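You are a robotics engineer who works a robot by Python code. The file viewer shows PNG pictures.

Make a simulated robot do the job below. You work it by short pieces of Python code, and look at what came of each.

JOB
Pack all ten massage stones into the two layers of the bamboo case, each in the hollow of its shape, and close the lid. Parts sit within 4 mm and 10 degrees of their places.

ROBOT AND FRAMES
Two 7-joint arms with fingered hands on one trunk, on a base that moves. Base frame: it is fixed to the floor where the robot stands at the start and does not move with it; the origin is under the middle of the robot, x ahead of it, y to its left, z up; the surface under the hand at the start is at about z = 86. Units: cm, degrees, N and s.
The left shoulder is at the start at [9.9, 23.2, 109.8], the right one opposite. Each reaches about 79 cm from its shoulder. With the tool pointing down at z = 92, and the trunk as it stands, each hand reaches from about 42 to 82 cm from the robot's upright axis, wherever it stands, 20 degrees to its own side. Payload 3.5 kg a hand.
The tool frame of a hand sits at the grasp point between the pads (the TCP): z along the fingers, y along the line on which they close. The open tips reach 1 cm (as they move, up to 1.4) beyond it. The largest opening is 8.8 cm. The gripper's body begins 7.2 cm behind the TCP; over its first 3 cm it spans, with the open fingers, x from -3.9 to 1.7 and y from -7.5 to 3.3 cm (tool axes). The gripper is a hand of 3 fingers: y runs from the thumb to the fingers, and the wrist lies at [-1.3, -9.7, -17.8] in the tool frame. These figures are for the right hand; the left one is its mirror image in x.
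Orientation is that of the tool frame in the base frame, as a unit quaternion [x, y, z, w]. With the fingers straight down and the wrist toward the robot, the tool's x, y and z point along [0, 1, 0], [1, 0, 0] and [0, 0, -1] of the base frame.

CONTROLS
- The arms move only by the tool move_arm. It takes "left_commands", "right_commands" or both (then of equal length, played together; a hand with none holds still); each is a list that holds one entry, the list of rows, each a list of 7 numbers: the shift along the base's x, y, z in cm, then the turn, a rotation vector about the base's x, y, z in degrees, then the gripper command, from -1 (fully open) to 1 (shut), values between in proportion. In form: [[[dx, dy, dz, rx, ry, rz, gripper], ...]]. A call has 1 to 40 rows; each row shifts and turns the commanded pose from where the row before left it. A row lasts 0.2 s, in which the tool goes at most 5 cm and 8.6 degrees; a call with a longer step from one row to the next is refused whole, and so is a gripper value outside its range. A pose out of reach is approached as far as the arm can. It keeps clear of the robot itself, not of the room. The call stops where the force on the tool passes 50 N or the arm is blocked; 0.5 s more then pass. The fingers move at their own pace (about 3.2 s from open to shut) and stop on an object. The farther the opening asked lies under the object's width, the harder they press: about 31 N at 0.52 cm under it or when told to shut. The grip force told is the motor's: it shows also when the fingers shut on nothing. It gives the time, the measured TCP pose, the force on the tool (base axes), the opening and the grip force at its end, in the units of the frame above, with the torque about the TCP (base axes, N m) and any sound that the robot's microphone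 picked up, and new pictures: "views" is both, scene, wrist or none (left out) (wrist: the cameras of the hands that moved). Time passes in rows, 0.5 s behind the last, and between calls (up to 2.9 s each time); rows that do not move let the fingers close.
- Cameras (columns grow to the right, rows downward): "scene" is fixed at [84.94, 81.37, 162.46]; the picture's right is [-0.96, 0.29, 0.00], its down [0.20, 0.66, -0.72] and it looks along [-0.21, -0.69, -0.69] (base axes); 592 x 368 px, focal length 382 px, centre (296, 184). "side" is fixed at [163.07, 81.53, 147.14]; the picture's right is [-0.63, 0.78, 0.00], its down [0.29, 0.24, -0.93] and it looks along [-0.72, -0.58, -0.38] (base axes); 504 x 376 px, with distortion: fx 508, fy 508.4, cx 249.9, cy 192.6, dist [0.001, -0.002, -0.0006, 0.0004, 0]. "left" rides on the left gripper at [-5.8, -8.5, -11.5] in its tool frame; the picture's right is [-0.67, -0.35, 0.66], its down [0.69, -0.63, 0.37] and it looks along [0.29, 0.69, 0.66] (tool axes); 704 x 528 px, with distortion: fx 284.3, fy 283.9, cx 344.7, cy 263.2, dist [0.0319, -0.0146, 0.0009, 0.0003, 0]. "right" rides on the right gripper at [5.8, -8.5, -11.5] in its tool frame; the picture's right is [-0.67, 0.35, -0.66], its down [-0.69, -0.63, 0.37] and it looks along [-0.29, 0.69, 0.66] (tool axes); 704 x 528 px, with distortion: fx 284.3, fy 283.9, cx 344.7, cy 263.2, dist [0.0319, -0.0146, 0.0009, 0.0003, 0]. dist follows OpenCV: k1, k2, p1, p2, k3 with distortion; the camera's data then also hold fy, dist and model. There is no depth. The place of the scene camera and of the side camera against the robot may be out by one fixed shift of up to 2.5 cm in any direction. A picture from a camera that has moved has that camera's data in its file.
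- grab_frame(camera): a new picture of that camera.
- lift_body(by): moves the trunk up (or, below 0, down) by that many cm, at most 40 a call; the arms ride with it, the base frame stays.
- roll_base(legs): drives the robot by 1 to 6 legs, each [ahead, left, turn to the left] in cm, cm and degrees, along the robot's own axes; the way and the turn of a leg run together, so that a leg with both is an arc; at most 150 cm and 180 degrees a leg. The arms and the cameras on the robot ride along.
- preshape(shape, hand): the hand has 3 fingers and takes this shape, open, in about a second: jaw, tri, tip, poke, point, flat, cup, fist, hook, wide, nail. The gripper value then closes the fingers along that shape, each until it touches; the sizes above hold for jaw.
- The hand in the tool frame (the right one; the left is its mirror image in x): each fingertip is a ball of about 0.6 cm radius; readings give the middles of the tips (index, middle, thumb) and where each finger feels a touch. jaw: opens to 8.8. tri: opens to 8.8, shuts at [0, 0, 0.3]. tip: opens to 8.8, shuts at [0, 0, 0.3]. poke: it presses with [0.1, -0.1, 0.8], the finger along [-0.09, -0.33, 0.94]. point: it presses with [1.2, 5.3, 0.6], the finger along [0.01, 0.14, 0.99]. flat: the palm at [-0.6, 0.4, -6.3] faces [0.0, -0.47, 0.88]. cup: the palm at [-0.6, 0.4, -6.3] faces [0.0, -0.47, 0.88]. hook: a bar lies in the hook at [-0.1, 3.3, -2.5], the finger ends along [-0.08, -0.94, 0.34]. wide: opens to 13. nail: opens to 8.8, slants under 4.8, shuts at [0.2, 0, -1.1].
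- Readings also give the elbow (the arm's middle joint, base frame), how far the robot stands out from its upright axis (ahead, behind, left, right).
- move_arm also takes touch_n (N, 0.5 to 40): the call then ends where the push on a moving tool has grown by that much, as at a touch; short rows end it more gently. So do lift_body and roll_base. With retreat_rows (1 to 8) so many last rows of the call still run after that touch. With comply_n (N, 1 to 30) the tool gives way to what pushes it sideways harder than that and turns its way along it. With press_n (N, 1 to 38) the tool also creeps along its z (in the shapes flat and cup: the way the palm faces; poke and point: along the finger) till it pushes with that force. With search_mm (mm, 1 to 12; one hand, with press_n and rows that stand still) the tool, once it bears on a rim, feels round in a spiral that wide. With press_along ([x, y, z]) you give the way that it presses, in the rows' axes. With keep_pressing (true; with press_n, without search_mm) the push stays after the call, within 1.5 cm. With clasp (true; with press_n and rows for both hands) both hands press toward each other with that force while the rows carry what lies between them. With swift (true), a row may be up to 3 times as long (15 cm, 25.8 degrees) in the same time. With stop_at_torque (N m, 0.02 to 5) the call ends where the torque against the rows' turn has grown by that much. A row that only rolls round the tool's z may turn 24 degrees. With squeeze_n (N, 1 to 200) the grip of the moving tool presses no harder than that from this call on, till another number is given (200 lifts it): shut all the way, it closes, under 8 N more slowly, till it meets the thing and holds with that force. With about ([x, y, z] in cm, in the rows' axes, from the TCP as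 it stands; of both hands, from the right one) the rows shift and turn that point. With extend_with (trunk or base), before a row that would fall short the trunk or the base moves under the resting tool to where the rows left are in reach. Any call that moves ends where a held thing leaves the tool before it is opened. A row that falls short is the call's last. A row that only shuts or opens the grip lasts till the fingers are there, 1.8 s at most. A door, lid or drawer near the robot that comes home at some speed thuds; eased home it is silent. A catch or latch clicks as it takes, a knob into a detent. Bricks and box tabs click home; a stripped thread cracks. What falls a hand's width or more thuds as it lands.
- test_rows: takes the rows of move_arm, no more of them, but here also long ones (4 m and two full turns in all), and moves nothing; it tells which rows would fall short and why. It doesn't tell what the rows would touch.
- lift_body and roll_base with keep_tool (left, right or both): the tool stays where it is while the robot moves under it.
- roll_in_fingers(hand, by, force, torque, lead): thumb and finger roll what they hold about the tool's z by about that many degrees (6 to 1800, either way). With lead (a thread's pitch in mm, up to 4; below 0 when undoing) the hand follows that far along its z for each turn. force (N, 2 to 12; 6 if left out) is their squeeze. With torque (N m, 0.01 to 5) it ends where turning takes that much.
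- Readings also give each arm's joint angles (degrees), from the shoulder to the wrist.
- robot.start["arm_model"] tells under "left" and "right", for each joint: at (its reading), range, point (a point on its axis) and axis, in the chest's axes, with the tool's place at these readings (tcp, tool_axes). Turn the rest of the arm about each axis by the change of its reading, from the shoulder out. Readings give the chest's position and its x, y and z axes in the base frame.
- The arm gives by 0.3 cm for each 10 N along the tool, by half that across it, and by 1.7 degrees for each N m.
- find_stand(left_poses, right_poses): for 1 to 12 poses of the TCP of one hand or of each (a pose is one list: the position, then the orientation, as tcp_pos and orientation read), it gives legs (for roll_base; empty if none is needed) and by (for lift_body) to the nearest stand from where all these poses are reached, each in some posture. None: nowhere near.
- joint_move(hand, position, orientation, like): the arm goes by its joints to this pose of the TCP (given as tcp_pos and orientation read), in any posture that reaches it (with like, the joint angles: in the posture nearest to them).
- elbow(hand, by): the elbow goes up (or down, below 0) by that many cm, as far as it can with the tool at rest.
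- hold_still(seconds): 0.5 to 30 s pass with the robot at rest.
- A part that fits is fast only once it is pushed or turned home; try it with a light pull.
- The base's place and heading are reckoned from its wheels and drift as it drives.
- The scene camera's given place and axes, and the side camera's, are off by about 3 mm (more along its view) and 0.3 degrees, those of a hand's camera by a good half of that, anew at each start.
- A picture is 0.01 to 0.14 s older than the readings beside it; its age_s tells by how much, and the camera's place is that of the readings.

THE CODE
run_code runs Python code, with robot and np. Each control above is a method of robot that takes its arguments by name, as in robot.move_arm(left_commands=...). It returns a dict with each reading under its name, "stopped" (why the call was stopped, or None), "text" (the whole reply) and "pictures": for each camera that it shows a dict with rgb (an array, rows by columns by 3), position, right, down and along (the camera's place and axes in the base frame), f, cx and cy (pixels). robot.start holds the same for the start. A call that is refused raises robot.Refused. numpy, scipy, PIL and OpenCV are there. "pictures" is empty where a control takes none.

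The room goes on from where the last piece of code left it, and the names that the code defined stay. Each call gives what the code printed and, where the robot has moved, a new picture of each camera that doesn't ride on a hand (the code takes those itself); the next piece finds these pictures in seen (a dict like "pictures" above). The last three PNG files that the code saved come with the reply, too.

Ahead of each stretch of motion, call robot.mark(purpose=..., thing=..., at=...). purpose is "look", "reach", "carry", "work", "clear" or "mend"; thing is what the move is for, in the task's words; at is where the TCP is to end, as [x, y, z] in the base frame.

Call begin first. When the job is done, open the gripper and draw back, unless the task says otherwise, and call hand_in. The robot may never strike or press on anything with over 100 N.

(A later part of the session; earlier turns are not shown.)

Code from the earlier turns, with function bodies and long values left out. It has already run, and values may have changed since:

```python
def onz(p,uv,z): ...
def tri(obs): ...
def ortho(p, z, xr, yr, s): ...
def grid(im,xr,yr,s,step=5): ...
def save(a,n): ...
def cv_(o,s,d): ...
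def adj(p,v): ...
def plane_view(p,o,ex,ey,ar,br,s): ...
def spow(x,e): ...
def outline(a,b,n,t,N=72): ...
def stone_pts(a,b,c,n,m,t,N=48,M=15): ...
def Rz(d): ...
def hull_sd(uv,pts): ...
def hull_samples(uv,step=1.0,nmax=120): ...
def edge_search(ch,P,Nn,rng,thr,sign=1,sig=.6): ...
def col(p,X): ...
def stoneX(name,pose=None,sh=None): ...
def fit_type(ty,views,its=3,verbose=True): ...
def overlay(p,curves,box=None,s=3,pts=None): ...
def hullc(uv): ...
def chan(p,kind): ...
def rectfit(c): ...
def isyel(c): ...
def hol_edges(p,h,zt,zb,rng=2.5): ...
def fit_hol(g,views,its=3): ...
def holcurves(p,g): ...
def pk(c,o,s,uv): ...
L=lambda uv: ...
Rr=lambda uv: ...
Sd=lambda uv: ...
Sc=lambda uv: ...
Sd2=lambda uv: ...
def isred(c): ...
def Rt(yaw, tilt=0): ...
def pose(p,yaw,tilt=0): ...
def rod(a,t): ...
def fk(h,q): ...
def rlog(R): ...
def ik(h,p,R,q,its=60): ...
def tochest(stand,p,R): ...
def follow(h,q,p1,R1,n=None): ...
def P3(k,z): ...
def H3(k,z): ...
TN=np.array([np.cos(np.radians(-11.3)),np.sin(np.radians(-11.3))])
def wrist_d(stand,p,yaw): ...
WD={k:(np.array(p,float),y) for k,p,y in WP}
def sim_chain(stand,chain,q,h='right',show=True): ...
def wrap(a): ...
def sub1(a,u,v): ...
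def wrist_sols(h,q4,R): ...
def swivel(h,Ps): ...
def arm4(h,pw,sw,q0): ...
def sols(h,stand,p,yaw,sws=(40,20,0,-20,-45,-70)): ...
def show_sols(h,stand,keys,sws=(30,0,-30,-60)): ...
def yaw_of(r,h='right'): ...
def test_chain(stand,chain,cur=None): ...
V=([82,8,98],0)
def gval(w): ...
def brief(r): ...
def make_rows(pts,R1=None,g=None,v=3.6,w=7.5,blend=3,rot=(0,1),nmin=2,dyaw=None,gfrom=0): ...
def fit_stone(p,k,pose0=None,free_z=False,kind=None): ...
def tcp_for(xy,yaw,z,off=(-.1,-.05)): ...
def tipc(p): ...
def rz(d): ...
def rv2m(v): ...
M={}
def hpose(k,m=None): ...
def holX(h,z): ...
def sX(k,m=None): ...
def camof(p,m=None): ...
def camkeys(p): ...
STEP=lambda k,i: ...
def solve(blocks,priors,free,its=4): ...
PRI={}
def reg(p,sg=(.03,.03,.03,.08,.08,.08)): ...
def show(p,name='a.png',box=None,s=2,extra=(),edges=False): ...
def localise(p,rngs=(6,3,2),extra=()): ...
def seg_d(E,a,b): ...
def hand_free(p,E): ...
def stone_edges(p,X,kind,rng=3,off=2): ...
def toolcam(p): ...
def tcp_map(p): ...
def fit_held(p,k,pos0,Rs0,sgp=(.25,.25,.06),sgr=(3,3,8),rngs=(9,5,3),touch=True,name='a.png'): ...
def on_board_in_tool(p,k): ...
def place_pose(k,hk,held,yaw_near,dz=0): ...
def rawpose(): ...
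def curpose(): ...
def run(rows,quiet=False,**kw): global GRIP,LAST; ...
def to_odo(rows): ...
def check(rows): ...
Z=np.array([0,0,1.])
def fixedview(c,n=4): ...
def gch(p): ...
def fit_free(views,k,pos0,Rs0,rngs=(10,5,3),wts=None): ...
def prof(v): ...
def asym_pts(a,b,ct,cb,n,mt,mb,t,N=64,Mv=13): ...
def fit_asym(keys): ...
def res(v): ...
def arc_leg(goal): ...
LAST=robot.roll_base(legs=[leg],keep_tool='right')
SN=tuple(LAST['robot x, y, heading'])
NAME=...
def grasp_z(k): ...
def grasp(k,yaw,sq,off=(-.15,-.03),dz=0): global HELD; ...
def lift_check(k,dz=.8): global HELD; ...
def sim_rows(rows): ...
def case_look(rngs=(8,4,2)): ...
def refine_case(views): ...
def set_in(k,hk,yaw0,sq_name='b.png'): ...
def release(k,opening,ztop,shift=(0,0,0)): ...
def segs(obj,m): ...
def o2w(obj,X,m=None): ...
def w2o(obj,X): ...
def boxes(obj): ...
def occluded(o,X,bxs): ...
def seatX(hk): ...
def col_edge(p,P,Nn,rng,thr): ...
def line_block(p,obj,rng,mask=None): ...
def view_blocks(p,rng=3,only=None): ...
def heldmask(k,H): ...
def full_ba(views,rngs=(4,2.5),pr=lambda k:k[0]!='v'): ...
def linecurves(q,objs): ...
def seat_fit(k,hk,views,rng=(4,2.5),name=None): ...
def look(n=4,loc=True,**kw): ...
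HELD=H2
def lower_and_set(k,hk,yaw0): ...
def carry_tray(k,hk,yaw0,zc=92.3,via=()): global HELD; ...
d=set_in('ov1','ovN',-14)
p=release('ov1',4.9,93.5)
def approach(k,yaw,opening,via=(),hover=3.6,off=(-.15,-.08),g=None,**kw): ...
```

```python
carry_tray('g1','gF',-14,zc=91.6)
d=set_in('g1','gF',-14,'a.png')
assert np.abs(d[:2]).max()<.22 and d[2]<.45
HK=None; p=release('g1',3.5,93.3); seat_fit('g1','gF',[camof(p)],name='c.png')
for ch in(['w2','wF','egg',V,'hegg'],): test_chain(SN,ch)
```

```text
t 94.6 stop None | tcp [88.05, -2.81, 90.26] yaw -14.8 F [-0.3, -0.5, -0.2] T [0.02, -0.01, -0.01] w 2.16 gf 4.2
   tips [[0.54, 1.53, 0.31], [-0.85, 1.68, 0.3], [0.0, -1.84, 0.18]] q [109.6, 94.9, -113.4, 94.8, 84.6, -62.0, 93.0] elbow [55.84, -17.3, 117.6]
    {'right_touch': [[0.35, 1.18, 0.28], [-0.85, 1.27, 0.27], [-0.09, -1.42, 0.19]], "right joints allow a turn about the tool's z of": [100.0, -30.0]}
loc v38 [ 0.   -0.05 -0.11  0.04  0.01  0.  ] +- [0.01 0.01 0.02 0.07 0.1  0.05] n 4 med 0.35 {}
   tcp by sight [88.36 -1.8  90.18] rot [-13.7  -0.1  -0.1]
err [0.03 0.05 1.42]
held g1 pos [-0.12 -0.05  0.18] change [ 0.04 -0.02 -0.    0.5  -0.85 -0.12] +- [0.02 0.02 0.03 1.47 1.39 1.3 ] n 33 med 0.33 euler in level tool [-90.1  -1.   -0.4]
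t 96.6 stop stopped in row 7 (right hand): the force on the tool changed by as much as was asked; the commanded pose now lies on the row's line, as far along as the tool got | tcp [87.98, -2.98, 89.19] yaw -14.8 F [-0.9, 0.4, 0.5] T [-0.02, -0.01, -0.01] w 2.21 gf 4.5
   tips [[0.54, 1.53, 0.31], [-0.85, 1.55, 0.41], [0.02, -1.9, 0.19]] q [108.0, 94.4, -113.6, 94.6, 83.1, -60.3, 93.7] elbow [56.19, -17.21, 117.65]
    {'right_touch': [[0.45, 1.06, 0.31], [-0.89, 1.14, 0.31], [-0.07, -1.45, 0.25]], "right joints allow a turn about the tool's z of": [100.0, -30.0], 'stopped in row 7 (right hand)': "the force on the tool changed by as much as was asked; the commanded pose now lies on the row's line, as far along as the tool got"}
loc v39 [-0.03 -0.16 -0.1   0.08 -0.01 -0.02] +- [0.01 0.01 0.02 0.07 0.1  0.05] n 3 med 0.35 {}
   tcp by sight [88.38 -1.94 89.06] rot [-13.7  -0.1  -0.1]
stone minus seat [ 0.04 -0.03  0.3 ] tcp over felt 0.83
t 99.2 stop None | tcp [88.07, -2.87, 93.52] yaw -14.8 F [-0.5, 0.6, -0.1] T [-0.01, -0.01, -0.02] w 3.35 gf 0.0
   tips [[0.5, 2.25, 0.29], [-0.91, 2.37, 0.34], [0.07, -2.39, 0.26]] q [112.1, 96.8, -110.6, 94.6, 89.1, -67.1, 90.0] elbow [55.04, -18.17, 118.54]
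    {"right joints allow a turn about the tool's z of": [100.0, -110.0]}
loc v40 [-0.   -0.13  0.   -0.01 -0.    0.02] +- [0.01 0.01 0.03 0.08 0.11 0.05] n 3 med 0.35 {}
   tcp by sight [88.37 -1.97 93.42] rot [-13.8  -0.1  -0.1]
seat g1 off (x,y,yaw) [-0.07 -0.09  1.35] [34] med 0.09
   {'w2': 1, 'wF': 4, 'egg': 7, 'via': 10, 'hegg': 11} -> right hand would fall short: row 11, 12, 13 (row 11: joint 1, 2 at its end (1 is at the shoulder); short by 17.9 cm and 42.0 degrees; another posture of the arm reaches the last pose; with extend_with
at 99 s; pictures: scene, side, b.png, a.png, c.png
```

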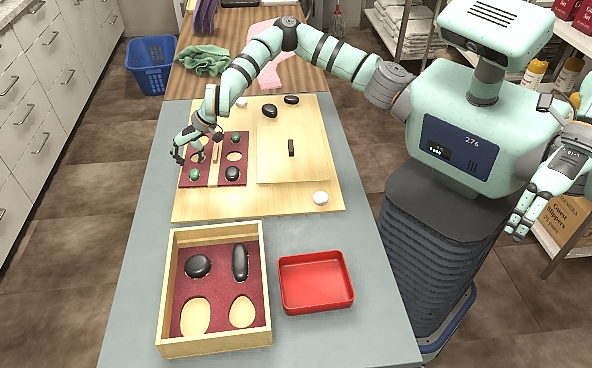

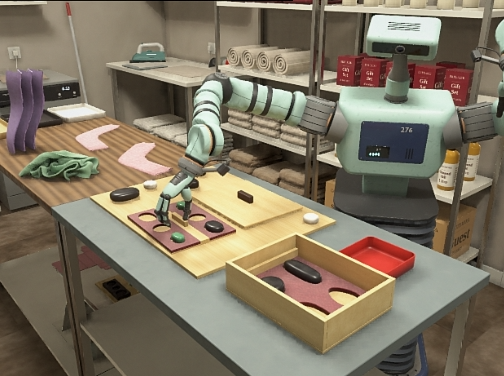

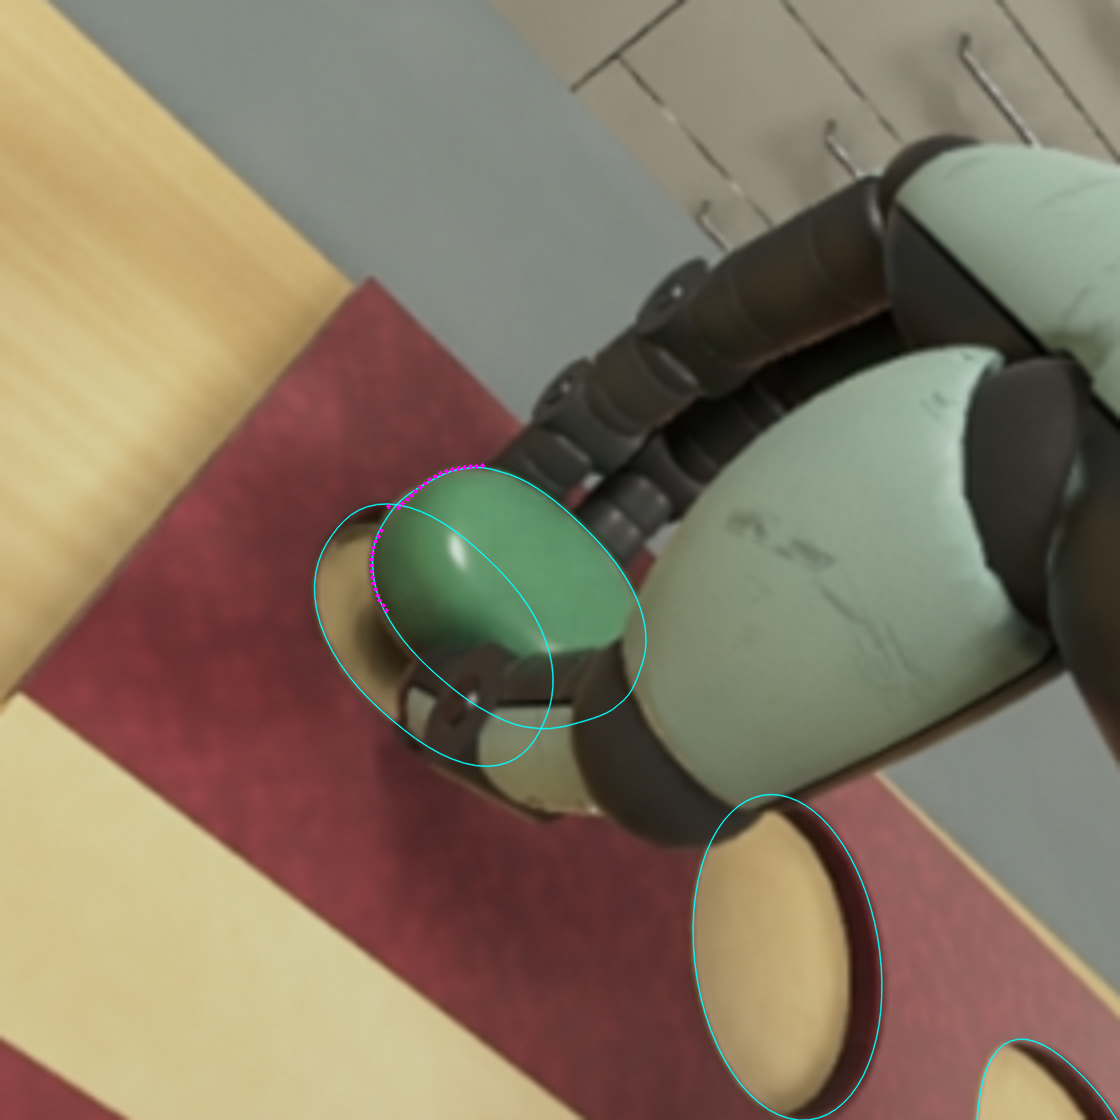

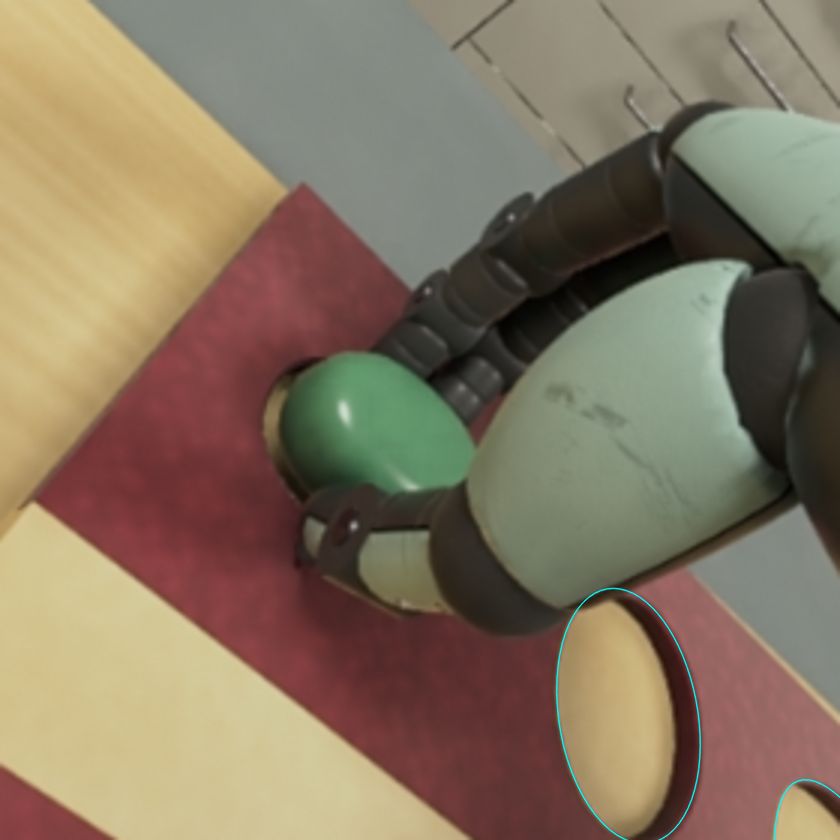

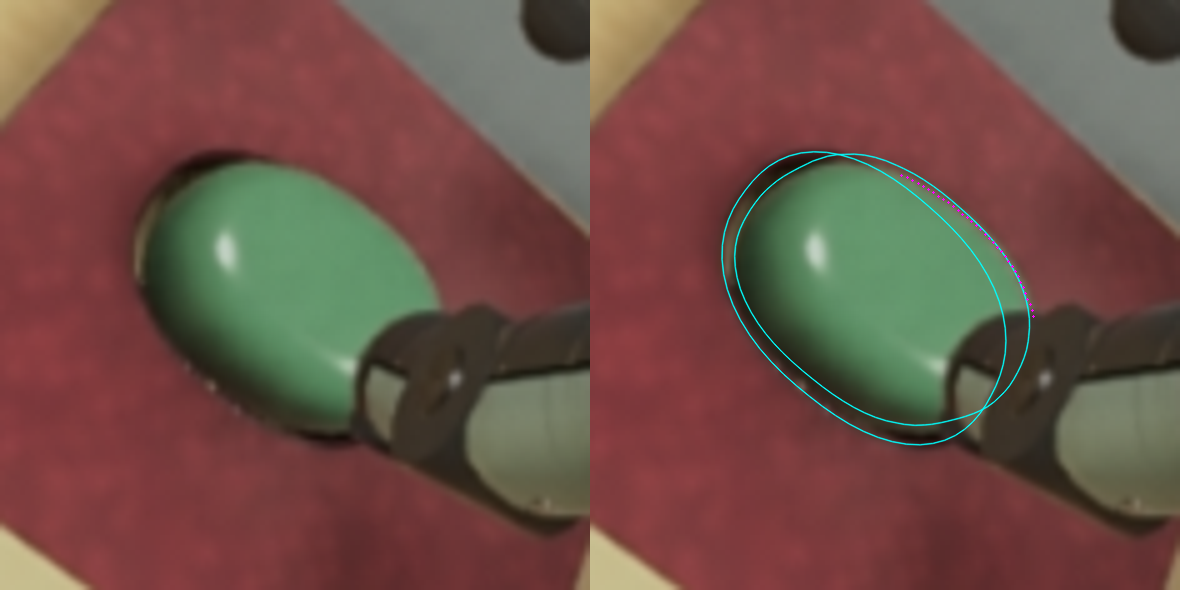

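```python
M['sh_w']=np.array([2.12,2.12,1.03,2,3.9,0])
approach('w2',-35,5.8,via=[[69.7,-33,93.8]],blend=2)
```

```text
t 102.4 stop None | tcp [67.26, -36.42, 92.14] yaw -35.9 F [0.0, -0.2, -0.6] T [-0.01, 0.0, -0.01] w 5.86 gf 0.2
   tips [[0.47, 3.51, 0.34], [-0.87, 3.52, 0.31], [-0.02, -3.61, 0.35]] q [91.5, 146.6, -108.3, 102.4, 91.4, -48.1, 60.9] elbow [31.57, -27.04, 118.69]
    {"right joints allow a turn about the tool's z of": [100.0, -10.0]}
loc v41 [ 0.16  0.    0.04 -0.09 -0.06 -0.05] +- [0.01 0.01 0.02 0.09 0.1  0.04] n 4 med 0.71 {'s_w2': array([ 68.11, -35.68,  -7.77])}
   tcp by sight [ 68.2  -35.69  92.14] rot [-35.   -0.   -0.1]
at 102 s; pictures: scene, side, c.png
```

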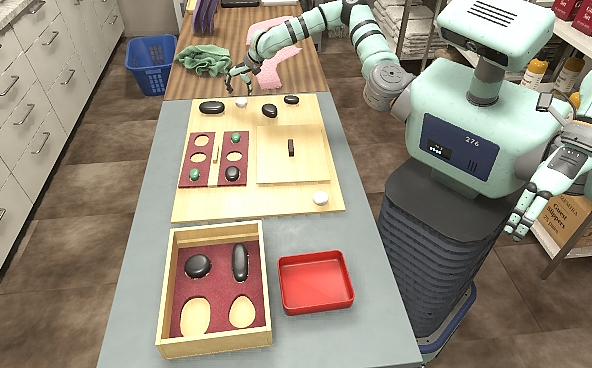

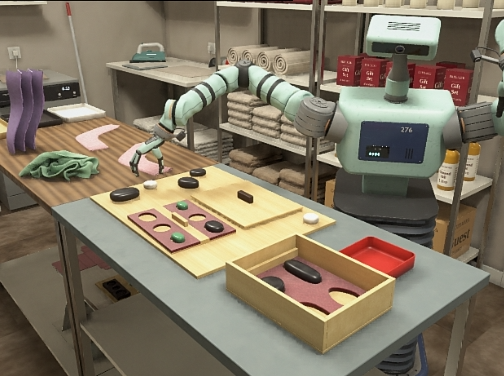

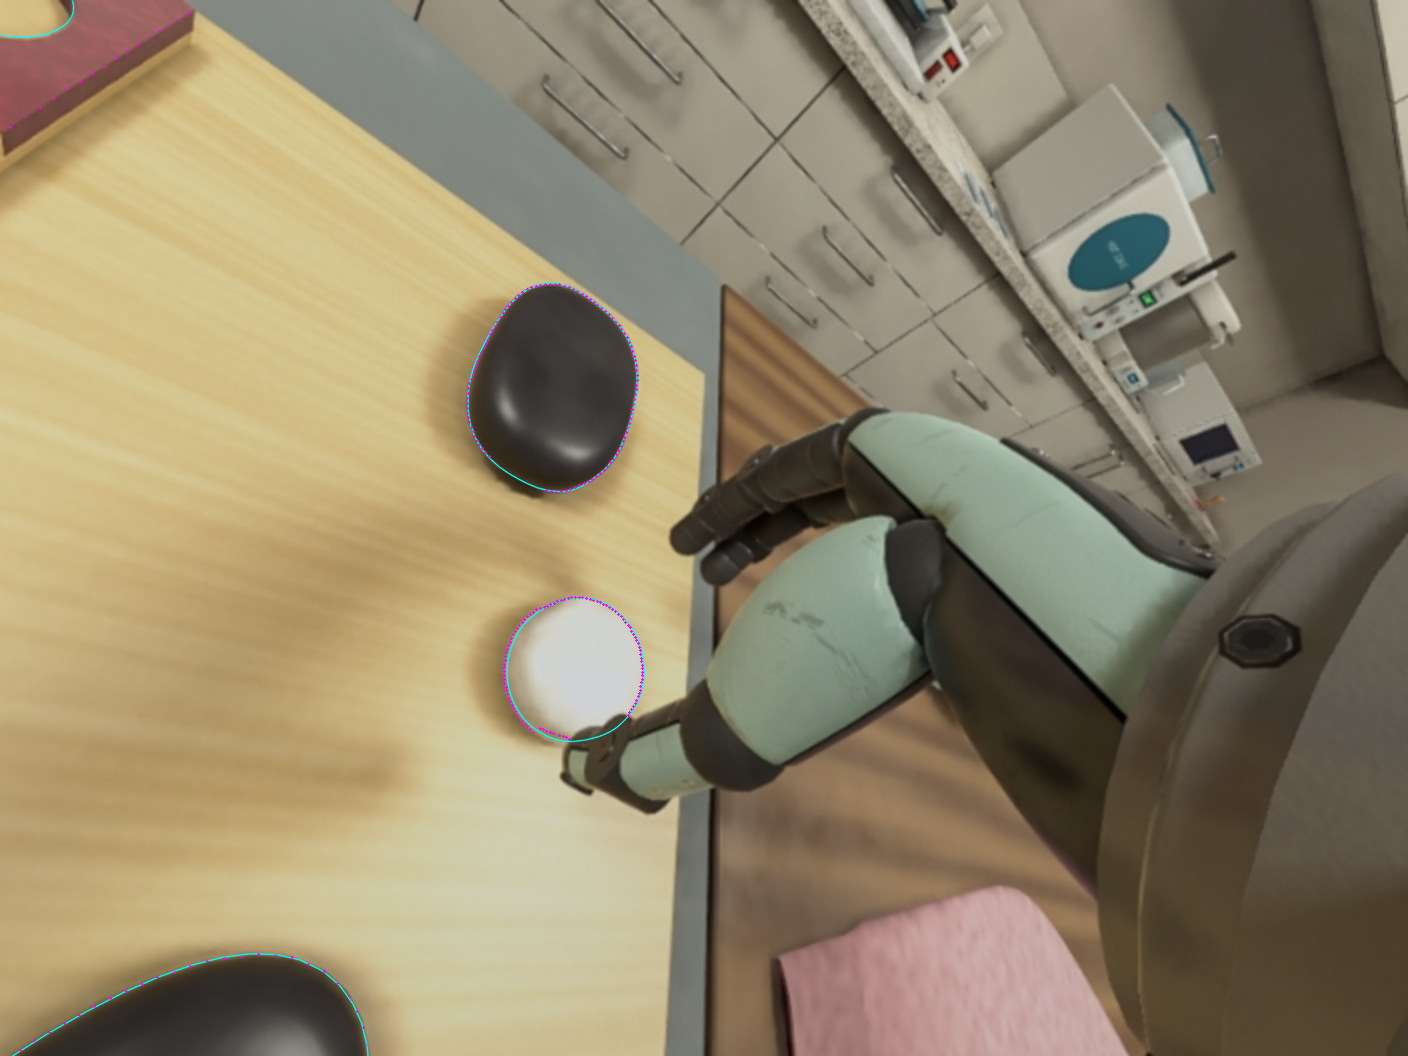

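```python
grasp('w2',-35,4.5,dz=.03); HK='w2'
assert len(LAST['right_touch'])==3 and abs(HELD[0][2]-.2)<.17
carry_tray('w2','wF',-20,zc=92.3)
```

```text
t 105.2 stop None | tcp [67.2, -36.23, 88.4] yaw -35.9 F [0.3, 0.0, 0.1] T [-0.01, 0.01, 0.0] w 3.78 gf 4.2
   tips [[0.57, 2.41, 0.36], [-0.87, 2.33, 0.28], [0.03, -2.75, 0.23]] q [83.9, 142.1, -112.4, 102.5, 84.6, -36.0, 66.2] elbow [33.57, -26.41, 119.99]
    {'right_touch': [[0.32, 2.02, 0.3], [-0.7, 1.85, 0.27], [0.0, -2.17, 0.18]], "right joints allow a turn about the tool's z of": [100.0, 0.0]}
loc v42 [-0.   -0.04 -0.01  0.01  0.01 -0.01] +- [0.03 0.03 0.03 0.12 0.11 0.11] n 1 med 0.4 {}
   tcp by sight [ 68.23 -35.62  88.44] rot [-35.    0.   -0.1]
held w2 pos [-0.05 -0.06  0.19] change [ 0.07  0.   -0.05  0.05  0.24 -1.36] +- [0.02 0.03 0.04 0.95 0.95 5.38] n 62 med 0.29 euler in level tool [28.5 -0.1  0.3]
t 108.6 stop None | tcp [86.03, -10.93, 90.05] yaw -21.2 F [0.8, 0.6, -1.4] T [0.01, 0.0, 0.0] w 3.78 gf 4.7
   tips [[0.57, 2.41, 0.36], [-0.87, 2.32, 0.28], [0.03, -2.75, 0.23]] q [79.2, 105.9, -82.3, 96.8, 85.2, -64.0, 90.0] elbow [51.98, -21.79, 116.44]
    {'right_touch': [[0.41, 1.99, 0.29], [-0.76, 1.85, 0.31], [-0.03, -2.24, 0.22]], "right joints allow a turn about the tool's z of": [80.0, -30.0]}
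loc v43 [-0.05  0.09  0.02  0.04  0.03 -0.07] +- [0.01 0.01 0.01 0.05 0.1  0.04] n 4 med 0.36 {}
   tcp by sight [ 86.51 -10.01  90.1 ] rot [-20.4   0.1   0.4]
err [ 0.16 -0.06  1.32]
held w2 pos [-0.03 -0.07  0.15] change [ 0.01 -0.01 -0.04 -0.32  0.89  0.01] +- [0.02 0.02 0.03 1.3  1.35 1.49] n 55 med 0.68 euler in level tool [28.5 -0.8  1. ]
at 109 s; pictures: scene, side, a.png, b.png
```

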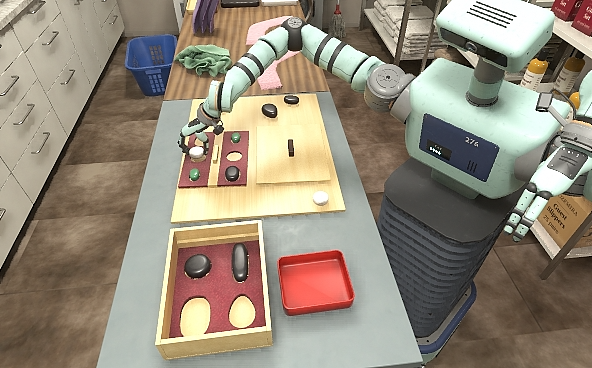

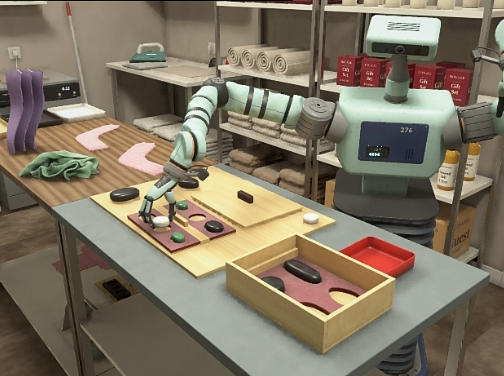

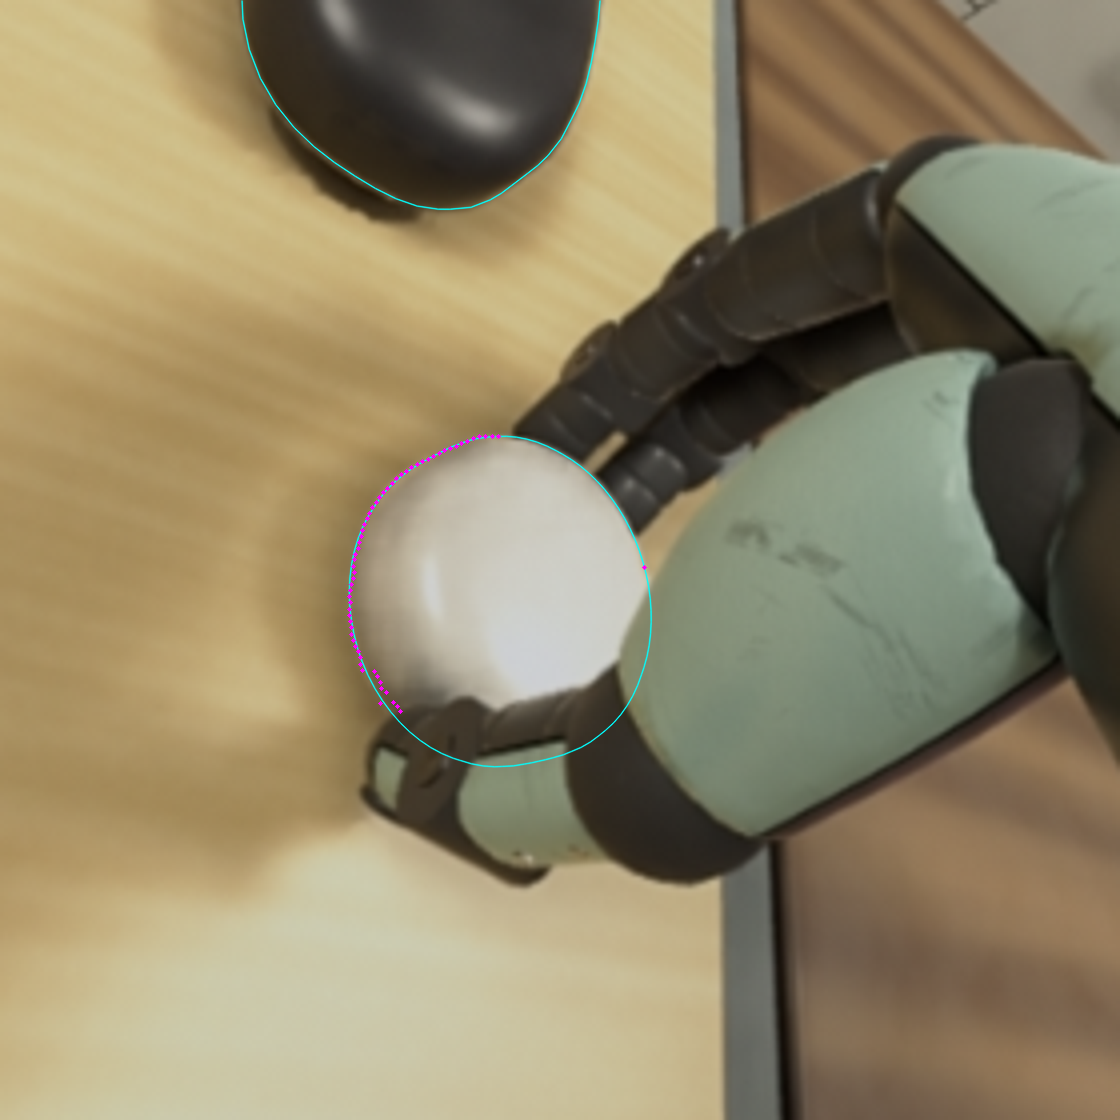

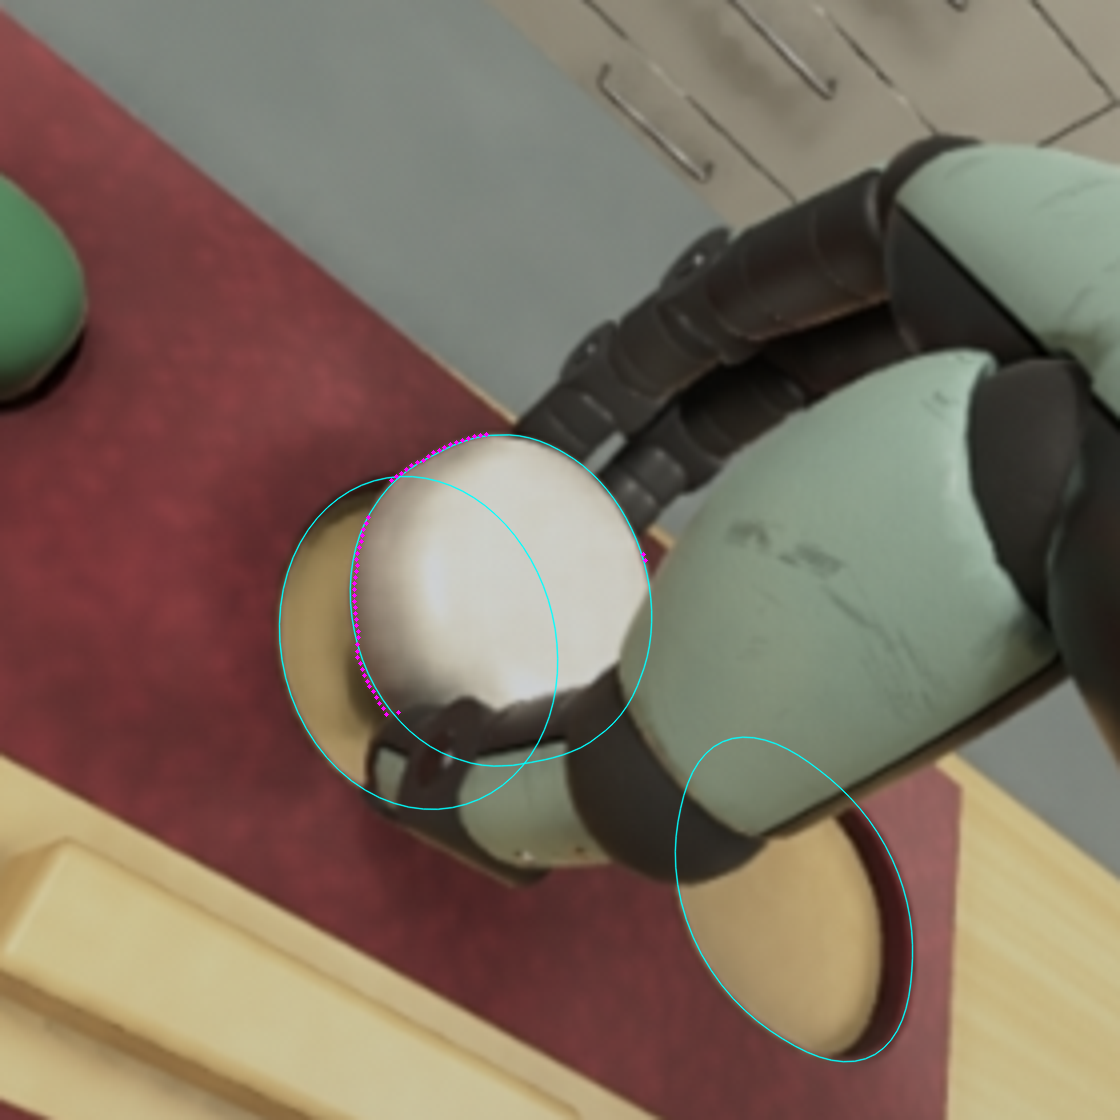

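```python
d=set_in('w2','wF',-20,'a.png')
assert np.abs(d[:2]).max()<.22 and d[2]<.45
HK=None; p=release('w2',5.2,93.3); seat_fit('w2','wF',[camof(p)],name='c.png')
test_chain(SN,['big',([82,-10,94],0),([84,10,93],40)])
WD['w1']=(WD['w1'][0],80)
HP=([84,10,93],40)
for sc in[(24.5,44.5,-3),(23.3,42.5,2),(22,41,7)]:
    print(sc,np.dot(sc[:2],TN).round(1),{k:round(float(wrist_d((*sc,0),*WD[k]))) for k in('hbig','egg','hegg','ov2','ovF','w1','wN','tray','htray','lid')})
    for ch in([HP,'hbig',V,'egg',V,'hegg'],[HP,'w1',([70,5,95],30),'wN','ov2','ovF'],[HP,'tray','htray','lid','hlid']): test_chain(sc,ch)
```

```text
t 110.6 stop stopped in row 7 (right hand): the force on the tool changed by as much as was asked; the commanded pose now lies on the row's line, as far along as the tool got | tcp [85.91, -10.85, 89.09] yaw -20.8 F [-0.4, -0.6, -0.8] T [-0.02, 0.03, 0.0] w 3.69 gf 4.0
   tips [[0.57, 2.41, 0.36], [-0.87, 2.32, 0.28], [-0.05, -2.73, 0.27]] q [78.2, 105.4, -82.7, 97.2, 83.7, -63.1, 90.7] elbow [52.05, -21.63, 116.29]
    {'right_touch': [[0.42, 1.98, 0.25], [-0.76, 1.9, 0.19], [0.07, -2.35, 0.4]], "right joints allow a turn about the tool's z of": [80.0, -30.0], 'stopped in row 7 (right hand)': "the force on the tool changed by as much as was asked; the commanded pose now lies on the row's line, as far along as the tool got"}
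loc v44 [-0.02  0.01 -0.13  0.06  0.02 -0.13] +- [0.01 0.01 0.01 0.06 0.1  0.04] n 3 med 0.38 {}
   tcp by sight [86.29 -9.85 89.1 ] rot [-19.9   0.2  -0.1]
stone minus seat [-0.06  0.11  0.36] tcp over felt 0.87
t 113.2 stop None | tcp [85.72, -10.74, 93.42] yaw -20.8 F [-0.3, 0.4, -0.5] T [-0.01, 0.01, -0.03] w 5.42 gf 0.2
   tips [[0.55, 3.18, 0.29], [-0.9, 3.25, 0.33], [0.05, -3.32, 0.4]] q [81.3, 107.6, -79.2, 97.3, 89.7, -69.4, 87.7] elbow [50.85, -22.04, 117.17]
    {"right joints allow a turn about the tool's z of": [70.0, -80.0]}
loc v45 [ 0.05 -0.04 -0.09 -0.07 -0.   -0.16] +- [0.01 0.01 0.01 0.04 0.1  0.04] n 4 med 0.47 {}
   tcp by sight [86.27 -9.84 93.36] rot [-19.9  -0.   -0.2]
seat w2 off (x,y,yaw) [-0.06  0.06 -0.  ] [45] med 0.06
   {'big': 1, 'via': 4} -> every row is in reach
(24.5, 44.5, -3) 15.3 {'hbig': 57, 'egg': 45, 'hegg': 51, 'ov2': 49, 'ovF': 56, 'w1': 28, 'wN': 43, 'tray': 47, 'htray': 47, 'lid': 29}
   {'via': 1, 'hbig': 2, 'egg': 6, 'hegg': 10} -> every row is in reach
   {'via': 1, 'w1': 2, 'wN': 6, 'ov2': 9, 'ovF': 12} -> every row is in reach
   {'via': 1, 'tray': 2, 'htray': 5, 'lid': 8, 'hlid': 11} -> every row is in reach
(23.3, 42.5, 2) 14.5 {'hbig': 57, 'egg': 44, 'hegg': 51, 'ov2': 48, 'ovF': 54, 'w1': 26, 'wN': 41, 'tray': 46, 'htray': 46, 'lid': 28}
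   {'via': 1, 'hbig': 2, 'egg': 6, 'hegg': 10} -> every row is in reach
   {'via': 1, 'w1': 2, 'wN': 6, 'ov2': 9, 'ovF': 12} -> every row is in reach
   {'via': 1, 'tray': 2, 'htray': 5, 'lid': 8, 'hlid': 11} -> every row is in reach
(22, 41, 7) 13.5 {'hbig': 56, 'egg': 43, 'hegg': 50, 'ov2': 47, 'ovF': 54, 'w1': 26, 'wN': 41, 'tray': 45, 'htray': 46, 'lid': 27}
   {'via': 1, 'hbig': 2, 'egg': 6, 'hegg': 10} -> every row is in reach
   {'via': 1, 'w1': 2, 'wN': 6, 'ov2': 9, 'ovF': 12} -> every row is in reach
   {'via': 1, 'tray': 2, 'htray': 5, 'lid': 8, 'hlid': 11} -> every row is in reach
at 113 s; pictures: scene, side, a.png, c.png
```

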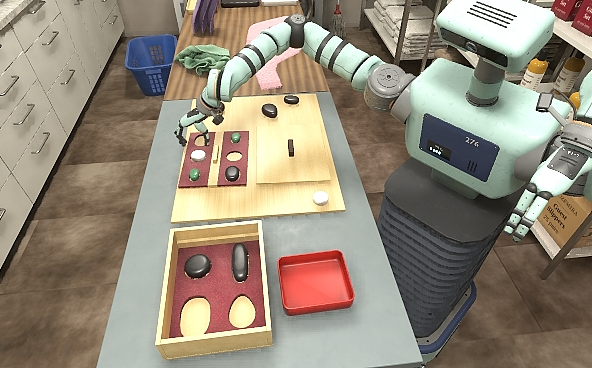

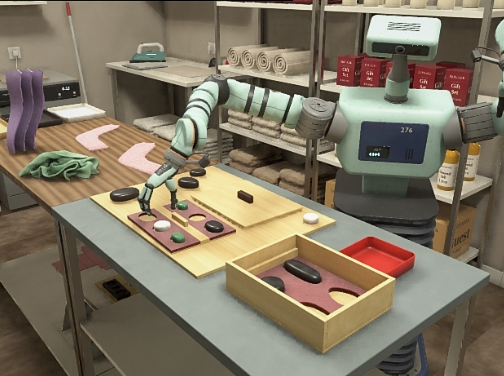

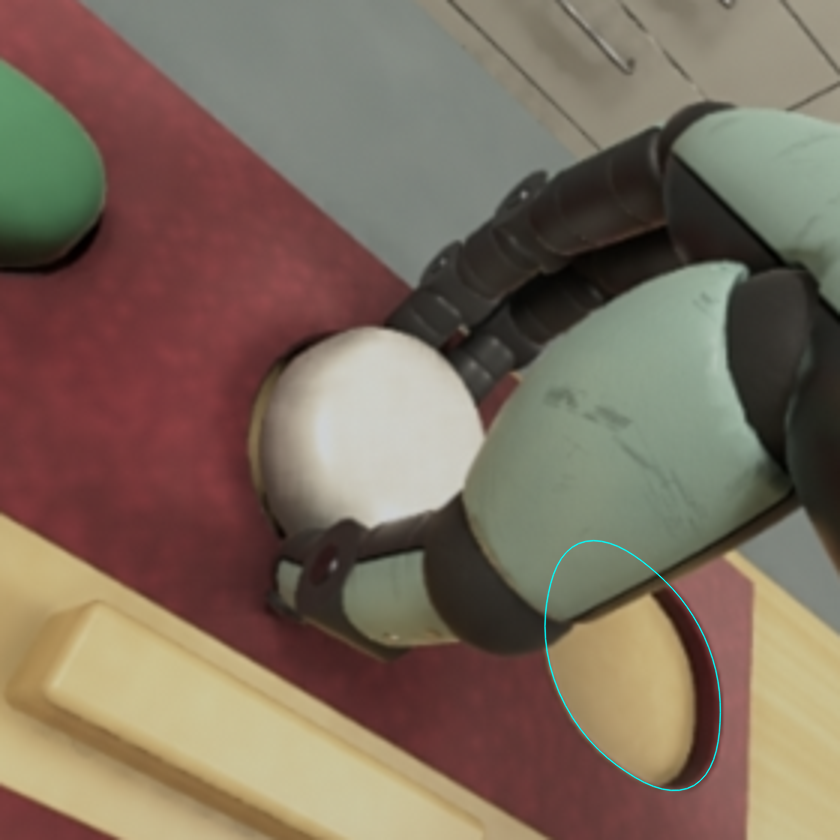

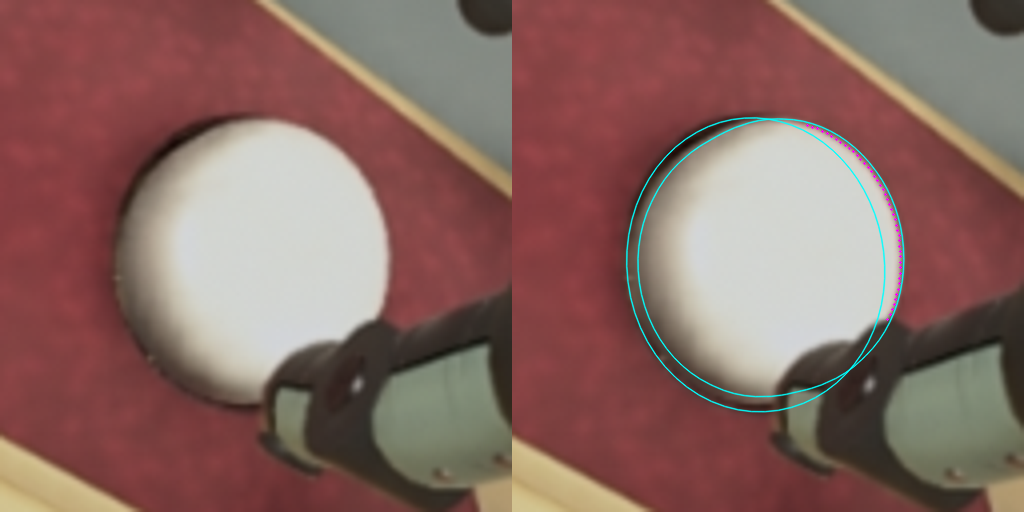

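```python
def contacts(ty,phi,dx,r=.42):
    # stone outline in tool frame (x,y); phi: angle of the stone's +x axis from tool y toward tool x
    sh=M['sh_'+ty]; o=outline(sh[0],sh[1],sh[3],sh[5],720); a=np.radians(phi); ex=np.array([np.sin(a),np.cos(a)]); ey=np.array([np.cos(a),-np.sin(a)])
    o=o[:,:1]*ex+o[:,1:]*ey+[dx,0]; T=np.roll(o,-1,0)-np.roll(o,1,0); Nn=np.c_[T[:,1],-T[:,0]]; Nn/=np.linalg.norm(Nn,axis=1,keepdims=True); Nn*=np.sign(((o-[dx,0])*Nn).sum(1))[:,None]
    c=o+r*Nn; out=[]
    for x,sg in((.5,1),(-.9,1),(0,-1)):
        i=np.argmin(np.abs(c[:,0]-x)+100*(c[:,1]*sg<0)); out.append((o[i],Nn[i]))
    mid=(out[0][0]+out[1][0])/2; d=mid-out[2][0]; ang=lambda v:np.degrees(np.arctan2(v[0],v[1]))
    return dict(w=round(np.linalg.norm(d),2),fing=round(ang(out[0][1]+out[1][1])-ang(d),1),thumb=round(ang(-out[2][1])-ang(d),1),each=[round(ang(out[i][1])-ang(d)) for i in(0,1)],ys=[round(float(t[0][1]),2) for t in out])
for phi in(0,6,12,18):
    for dx in(-.1,): print(phi,dx,contacts('big',phi,dx))
yaw=M['s_big'][2]-12; tp=tcp_for(M['s_big'],yaw,grasp_z('big'))
robot.mark(purpose="reach",thing=NAME['big'],at=list(map(float,tp)))
LAST=robot.preshape(shape='wide',hand='right'); brief(LAST); GRIP=-1
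WMAX=13.
def gval(w): return float(np.clip(1-2*w/WMAX,-1,1))
approach('big',yaw,10.2,via=[[79.2,-32.5,93.8]],blend=2,off=(-.1,-.05))
```

```text
0 -0.1 {'w': np.float64(8.64), 'fing': np.float64(-0.7), 'thumb': np.float64(0.7), 'each': [9, -10], 'ys': [4.31, 4.28, -4.34]}
6 -0.1 {'w': np.float64(8.63), 'fing': np.float64(-3.6), 'thumb': np.float64(-0.2), 'each': [8, -15], 'ys': [4.31, 4.26, -4.35]}
12 -0.1 {'w': np.float64(8.59), 'fing': np.float64(-6.1), 'thumb': np.float64(-4.1), 'each': [9, -21], 'ys': [4.31, 4.19, -4.33]}
18 -0.1 {'w': np.float64(8.48), 'fing': np.float64(-10.6), 'thumb': np.float64(-9.7), 'each': [5, -27], 'ys': [4.31, 4.09, -4.29]}
t 114.1 stop None | tcp [85.71, -10.75, 93.38] yaw -20.8 F [-0.7, 0.2, 0.9] T [-0.02, 0.01, -0.02] w 12.65 gf 0.1
   tips [[0.47, 7.04, -1.24], [-1.06, 7.05, -1.04], [0.02, -6.97, -1.12]] q [81.3, 107.6, -79.3, 97.3, 89.7, -69.4, 87.7] elbow [51.08, -21.95, 116.91]
t 116.6 stop None | tcp [77.86, -35.78, 92.2] yaw -28.9 F [-1.2, 0.4, 1.0] T [0.02, 0.0, 0.01] w 10.28 gf 0.0
   tips [[0.46, 5.63, -0.14], [-0.9, 5.69, -0.13], [-0.01, -5.71, -0.21]] q [77.0, 126.8, -99.7, 82.3, 109.0, -38.9, 44.4] elbow [42.19, -25.67, 119.55]
    {"right joints allow a turn about the tool's z of": [110.0, -50.0]}
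loc v46 [-0.01  0.07  0.07  0.07 -0.    0.05] +- [0.04 0.03 0.03 0.11 0.12 0.11] n 2 med 0.47 {'s_big': array([ 78.51, -34.8 , -17.46])}
   tcp by sight [ 78.69 -34.75  92.31] rot [-27.9  -0.3   0.3]
at 117 s; pictures: scene, side, c.png
```

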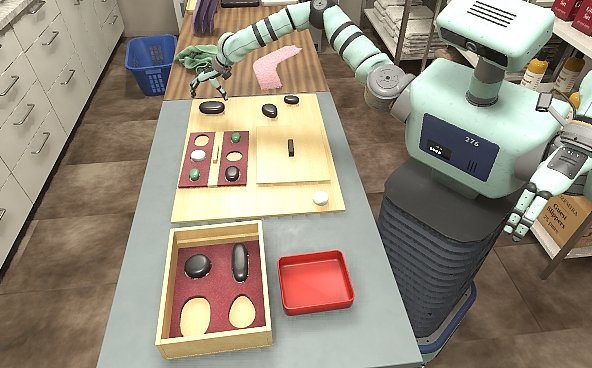

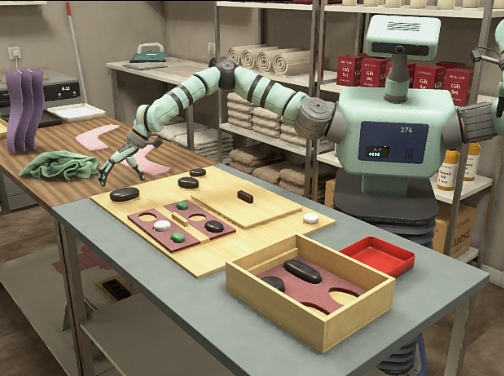

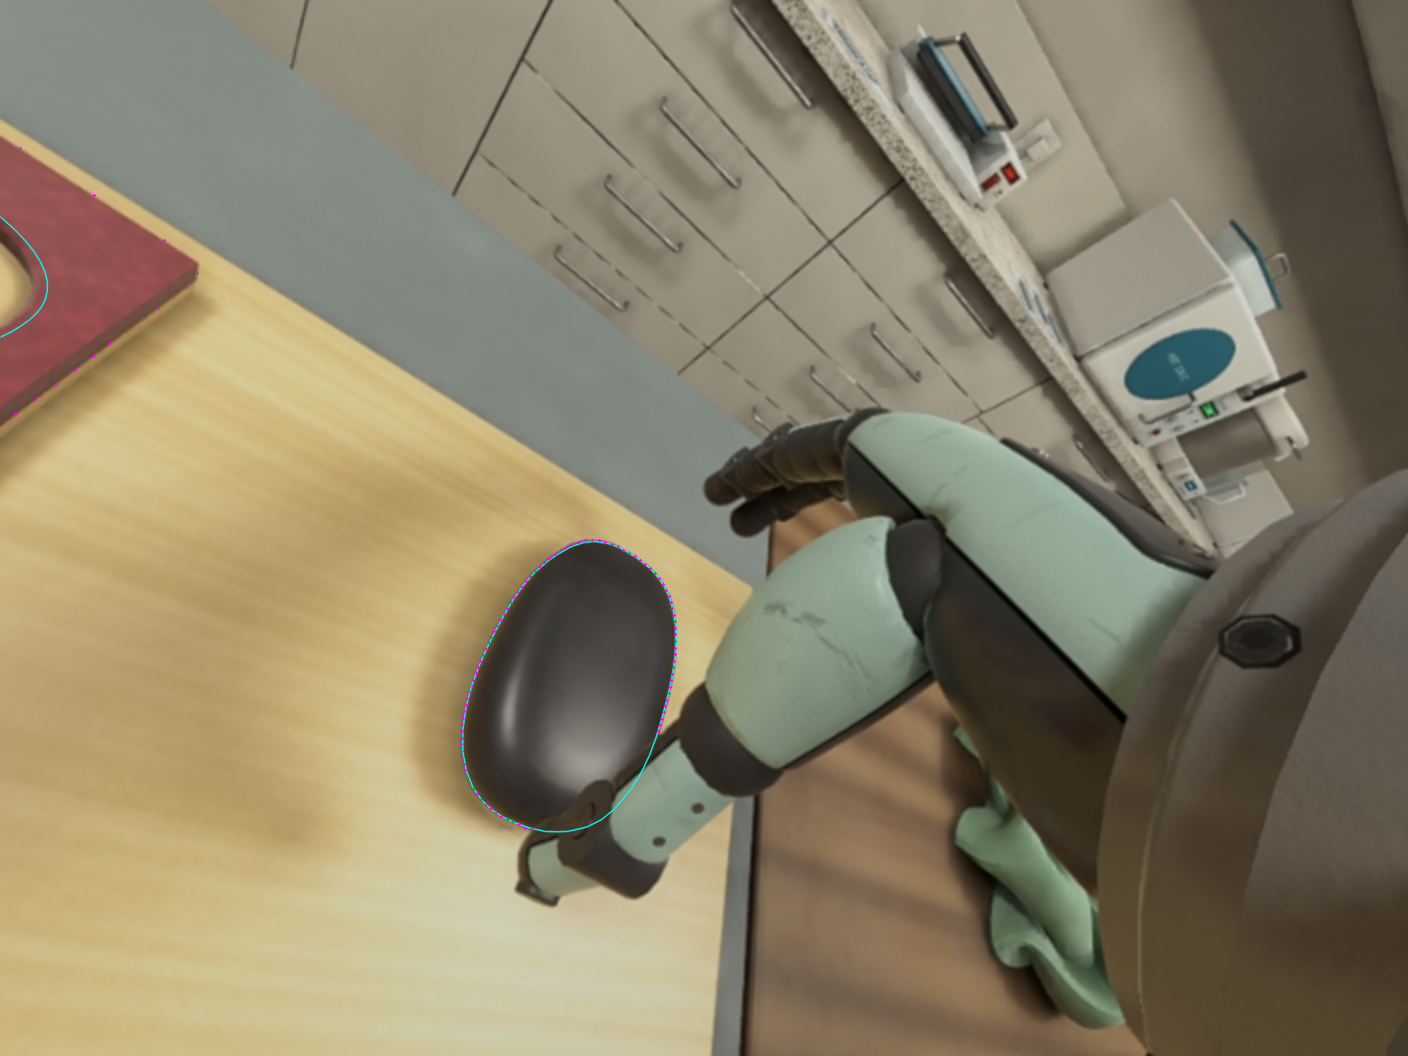

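```python
grasp('big',-27.2,11,off=(-.12,-.05),dz=0); HK='big'
robot.mark(purpose="carry",thing=NAME['big'],at=list(map(float,place_pose('big','big',HELD,68)[0])))
assert len(LAST['right_touch'])==3 and HELD[0][2]<np.mean([t[2] for t in LAST['right_touch']])+.1
H2=lift_check('big')
```

```text
t 119.6 stop None | tcp [77.63, -35.78, 88.77] yaw -28.5 F [-0.9, 0.3, 2.6] T [0.03, 0.04, -0.04] w 7.86 gf 11.2
   tips [[0.55, 4.72, 0.31], [-0.95, 4.48, 0.33], [0.03, -4.81, 0.27]] q [74.8, 123.8, -103.6, 81.9, 107.0, -32.4, 44.7] elbow [43.45, -25.11, 119.11]
    {'right_touch': [[0.58, 4.31, -0.15], [-0.76, 4.13, 0.29], [0.01, -4.3, -0.09]], "right joints allow a turn about the tool's z of": [110.0, 0.0]}
loc v47 [ 0.01  0.03  0.01  0.01 -0.    0.  ] +- [0.06 0.03 0.06 0.12 0.12 0.11] n 1 med 0.04 {}
   tcp by sight [ 78.47 -34.96  88.86] rot [-27.6   0.2  -0.5]
held big pos [-0.02 -0.    0.35] change [-0.18  0.04 -0.01 -0.45 -0.05 -1.53] +- [0.02 0.03 0.04 0.72 0.91 0.76] n 72 med 0.13 euler in level tool [11.6 -0.7  0.3]
Traceback (most recent call last):
  File "code57", line 4, in <module>
    assert len(LAST['right_touch'])==3 and HELD[0][2]<np.mean([t[2] for t in LAST['right_touch']])+.1
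           ^^^^^^^^^^^^^^^^^^^^^^^^^^^^^^^^^^^^^^^^^^^^^^^^^^^^^^^^^^^^^^^^^^^^^^^^^^^^^^^^^^^^^^^^^^
AssertionError
at 120 s; pictures: scene, side, a.png
```

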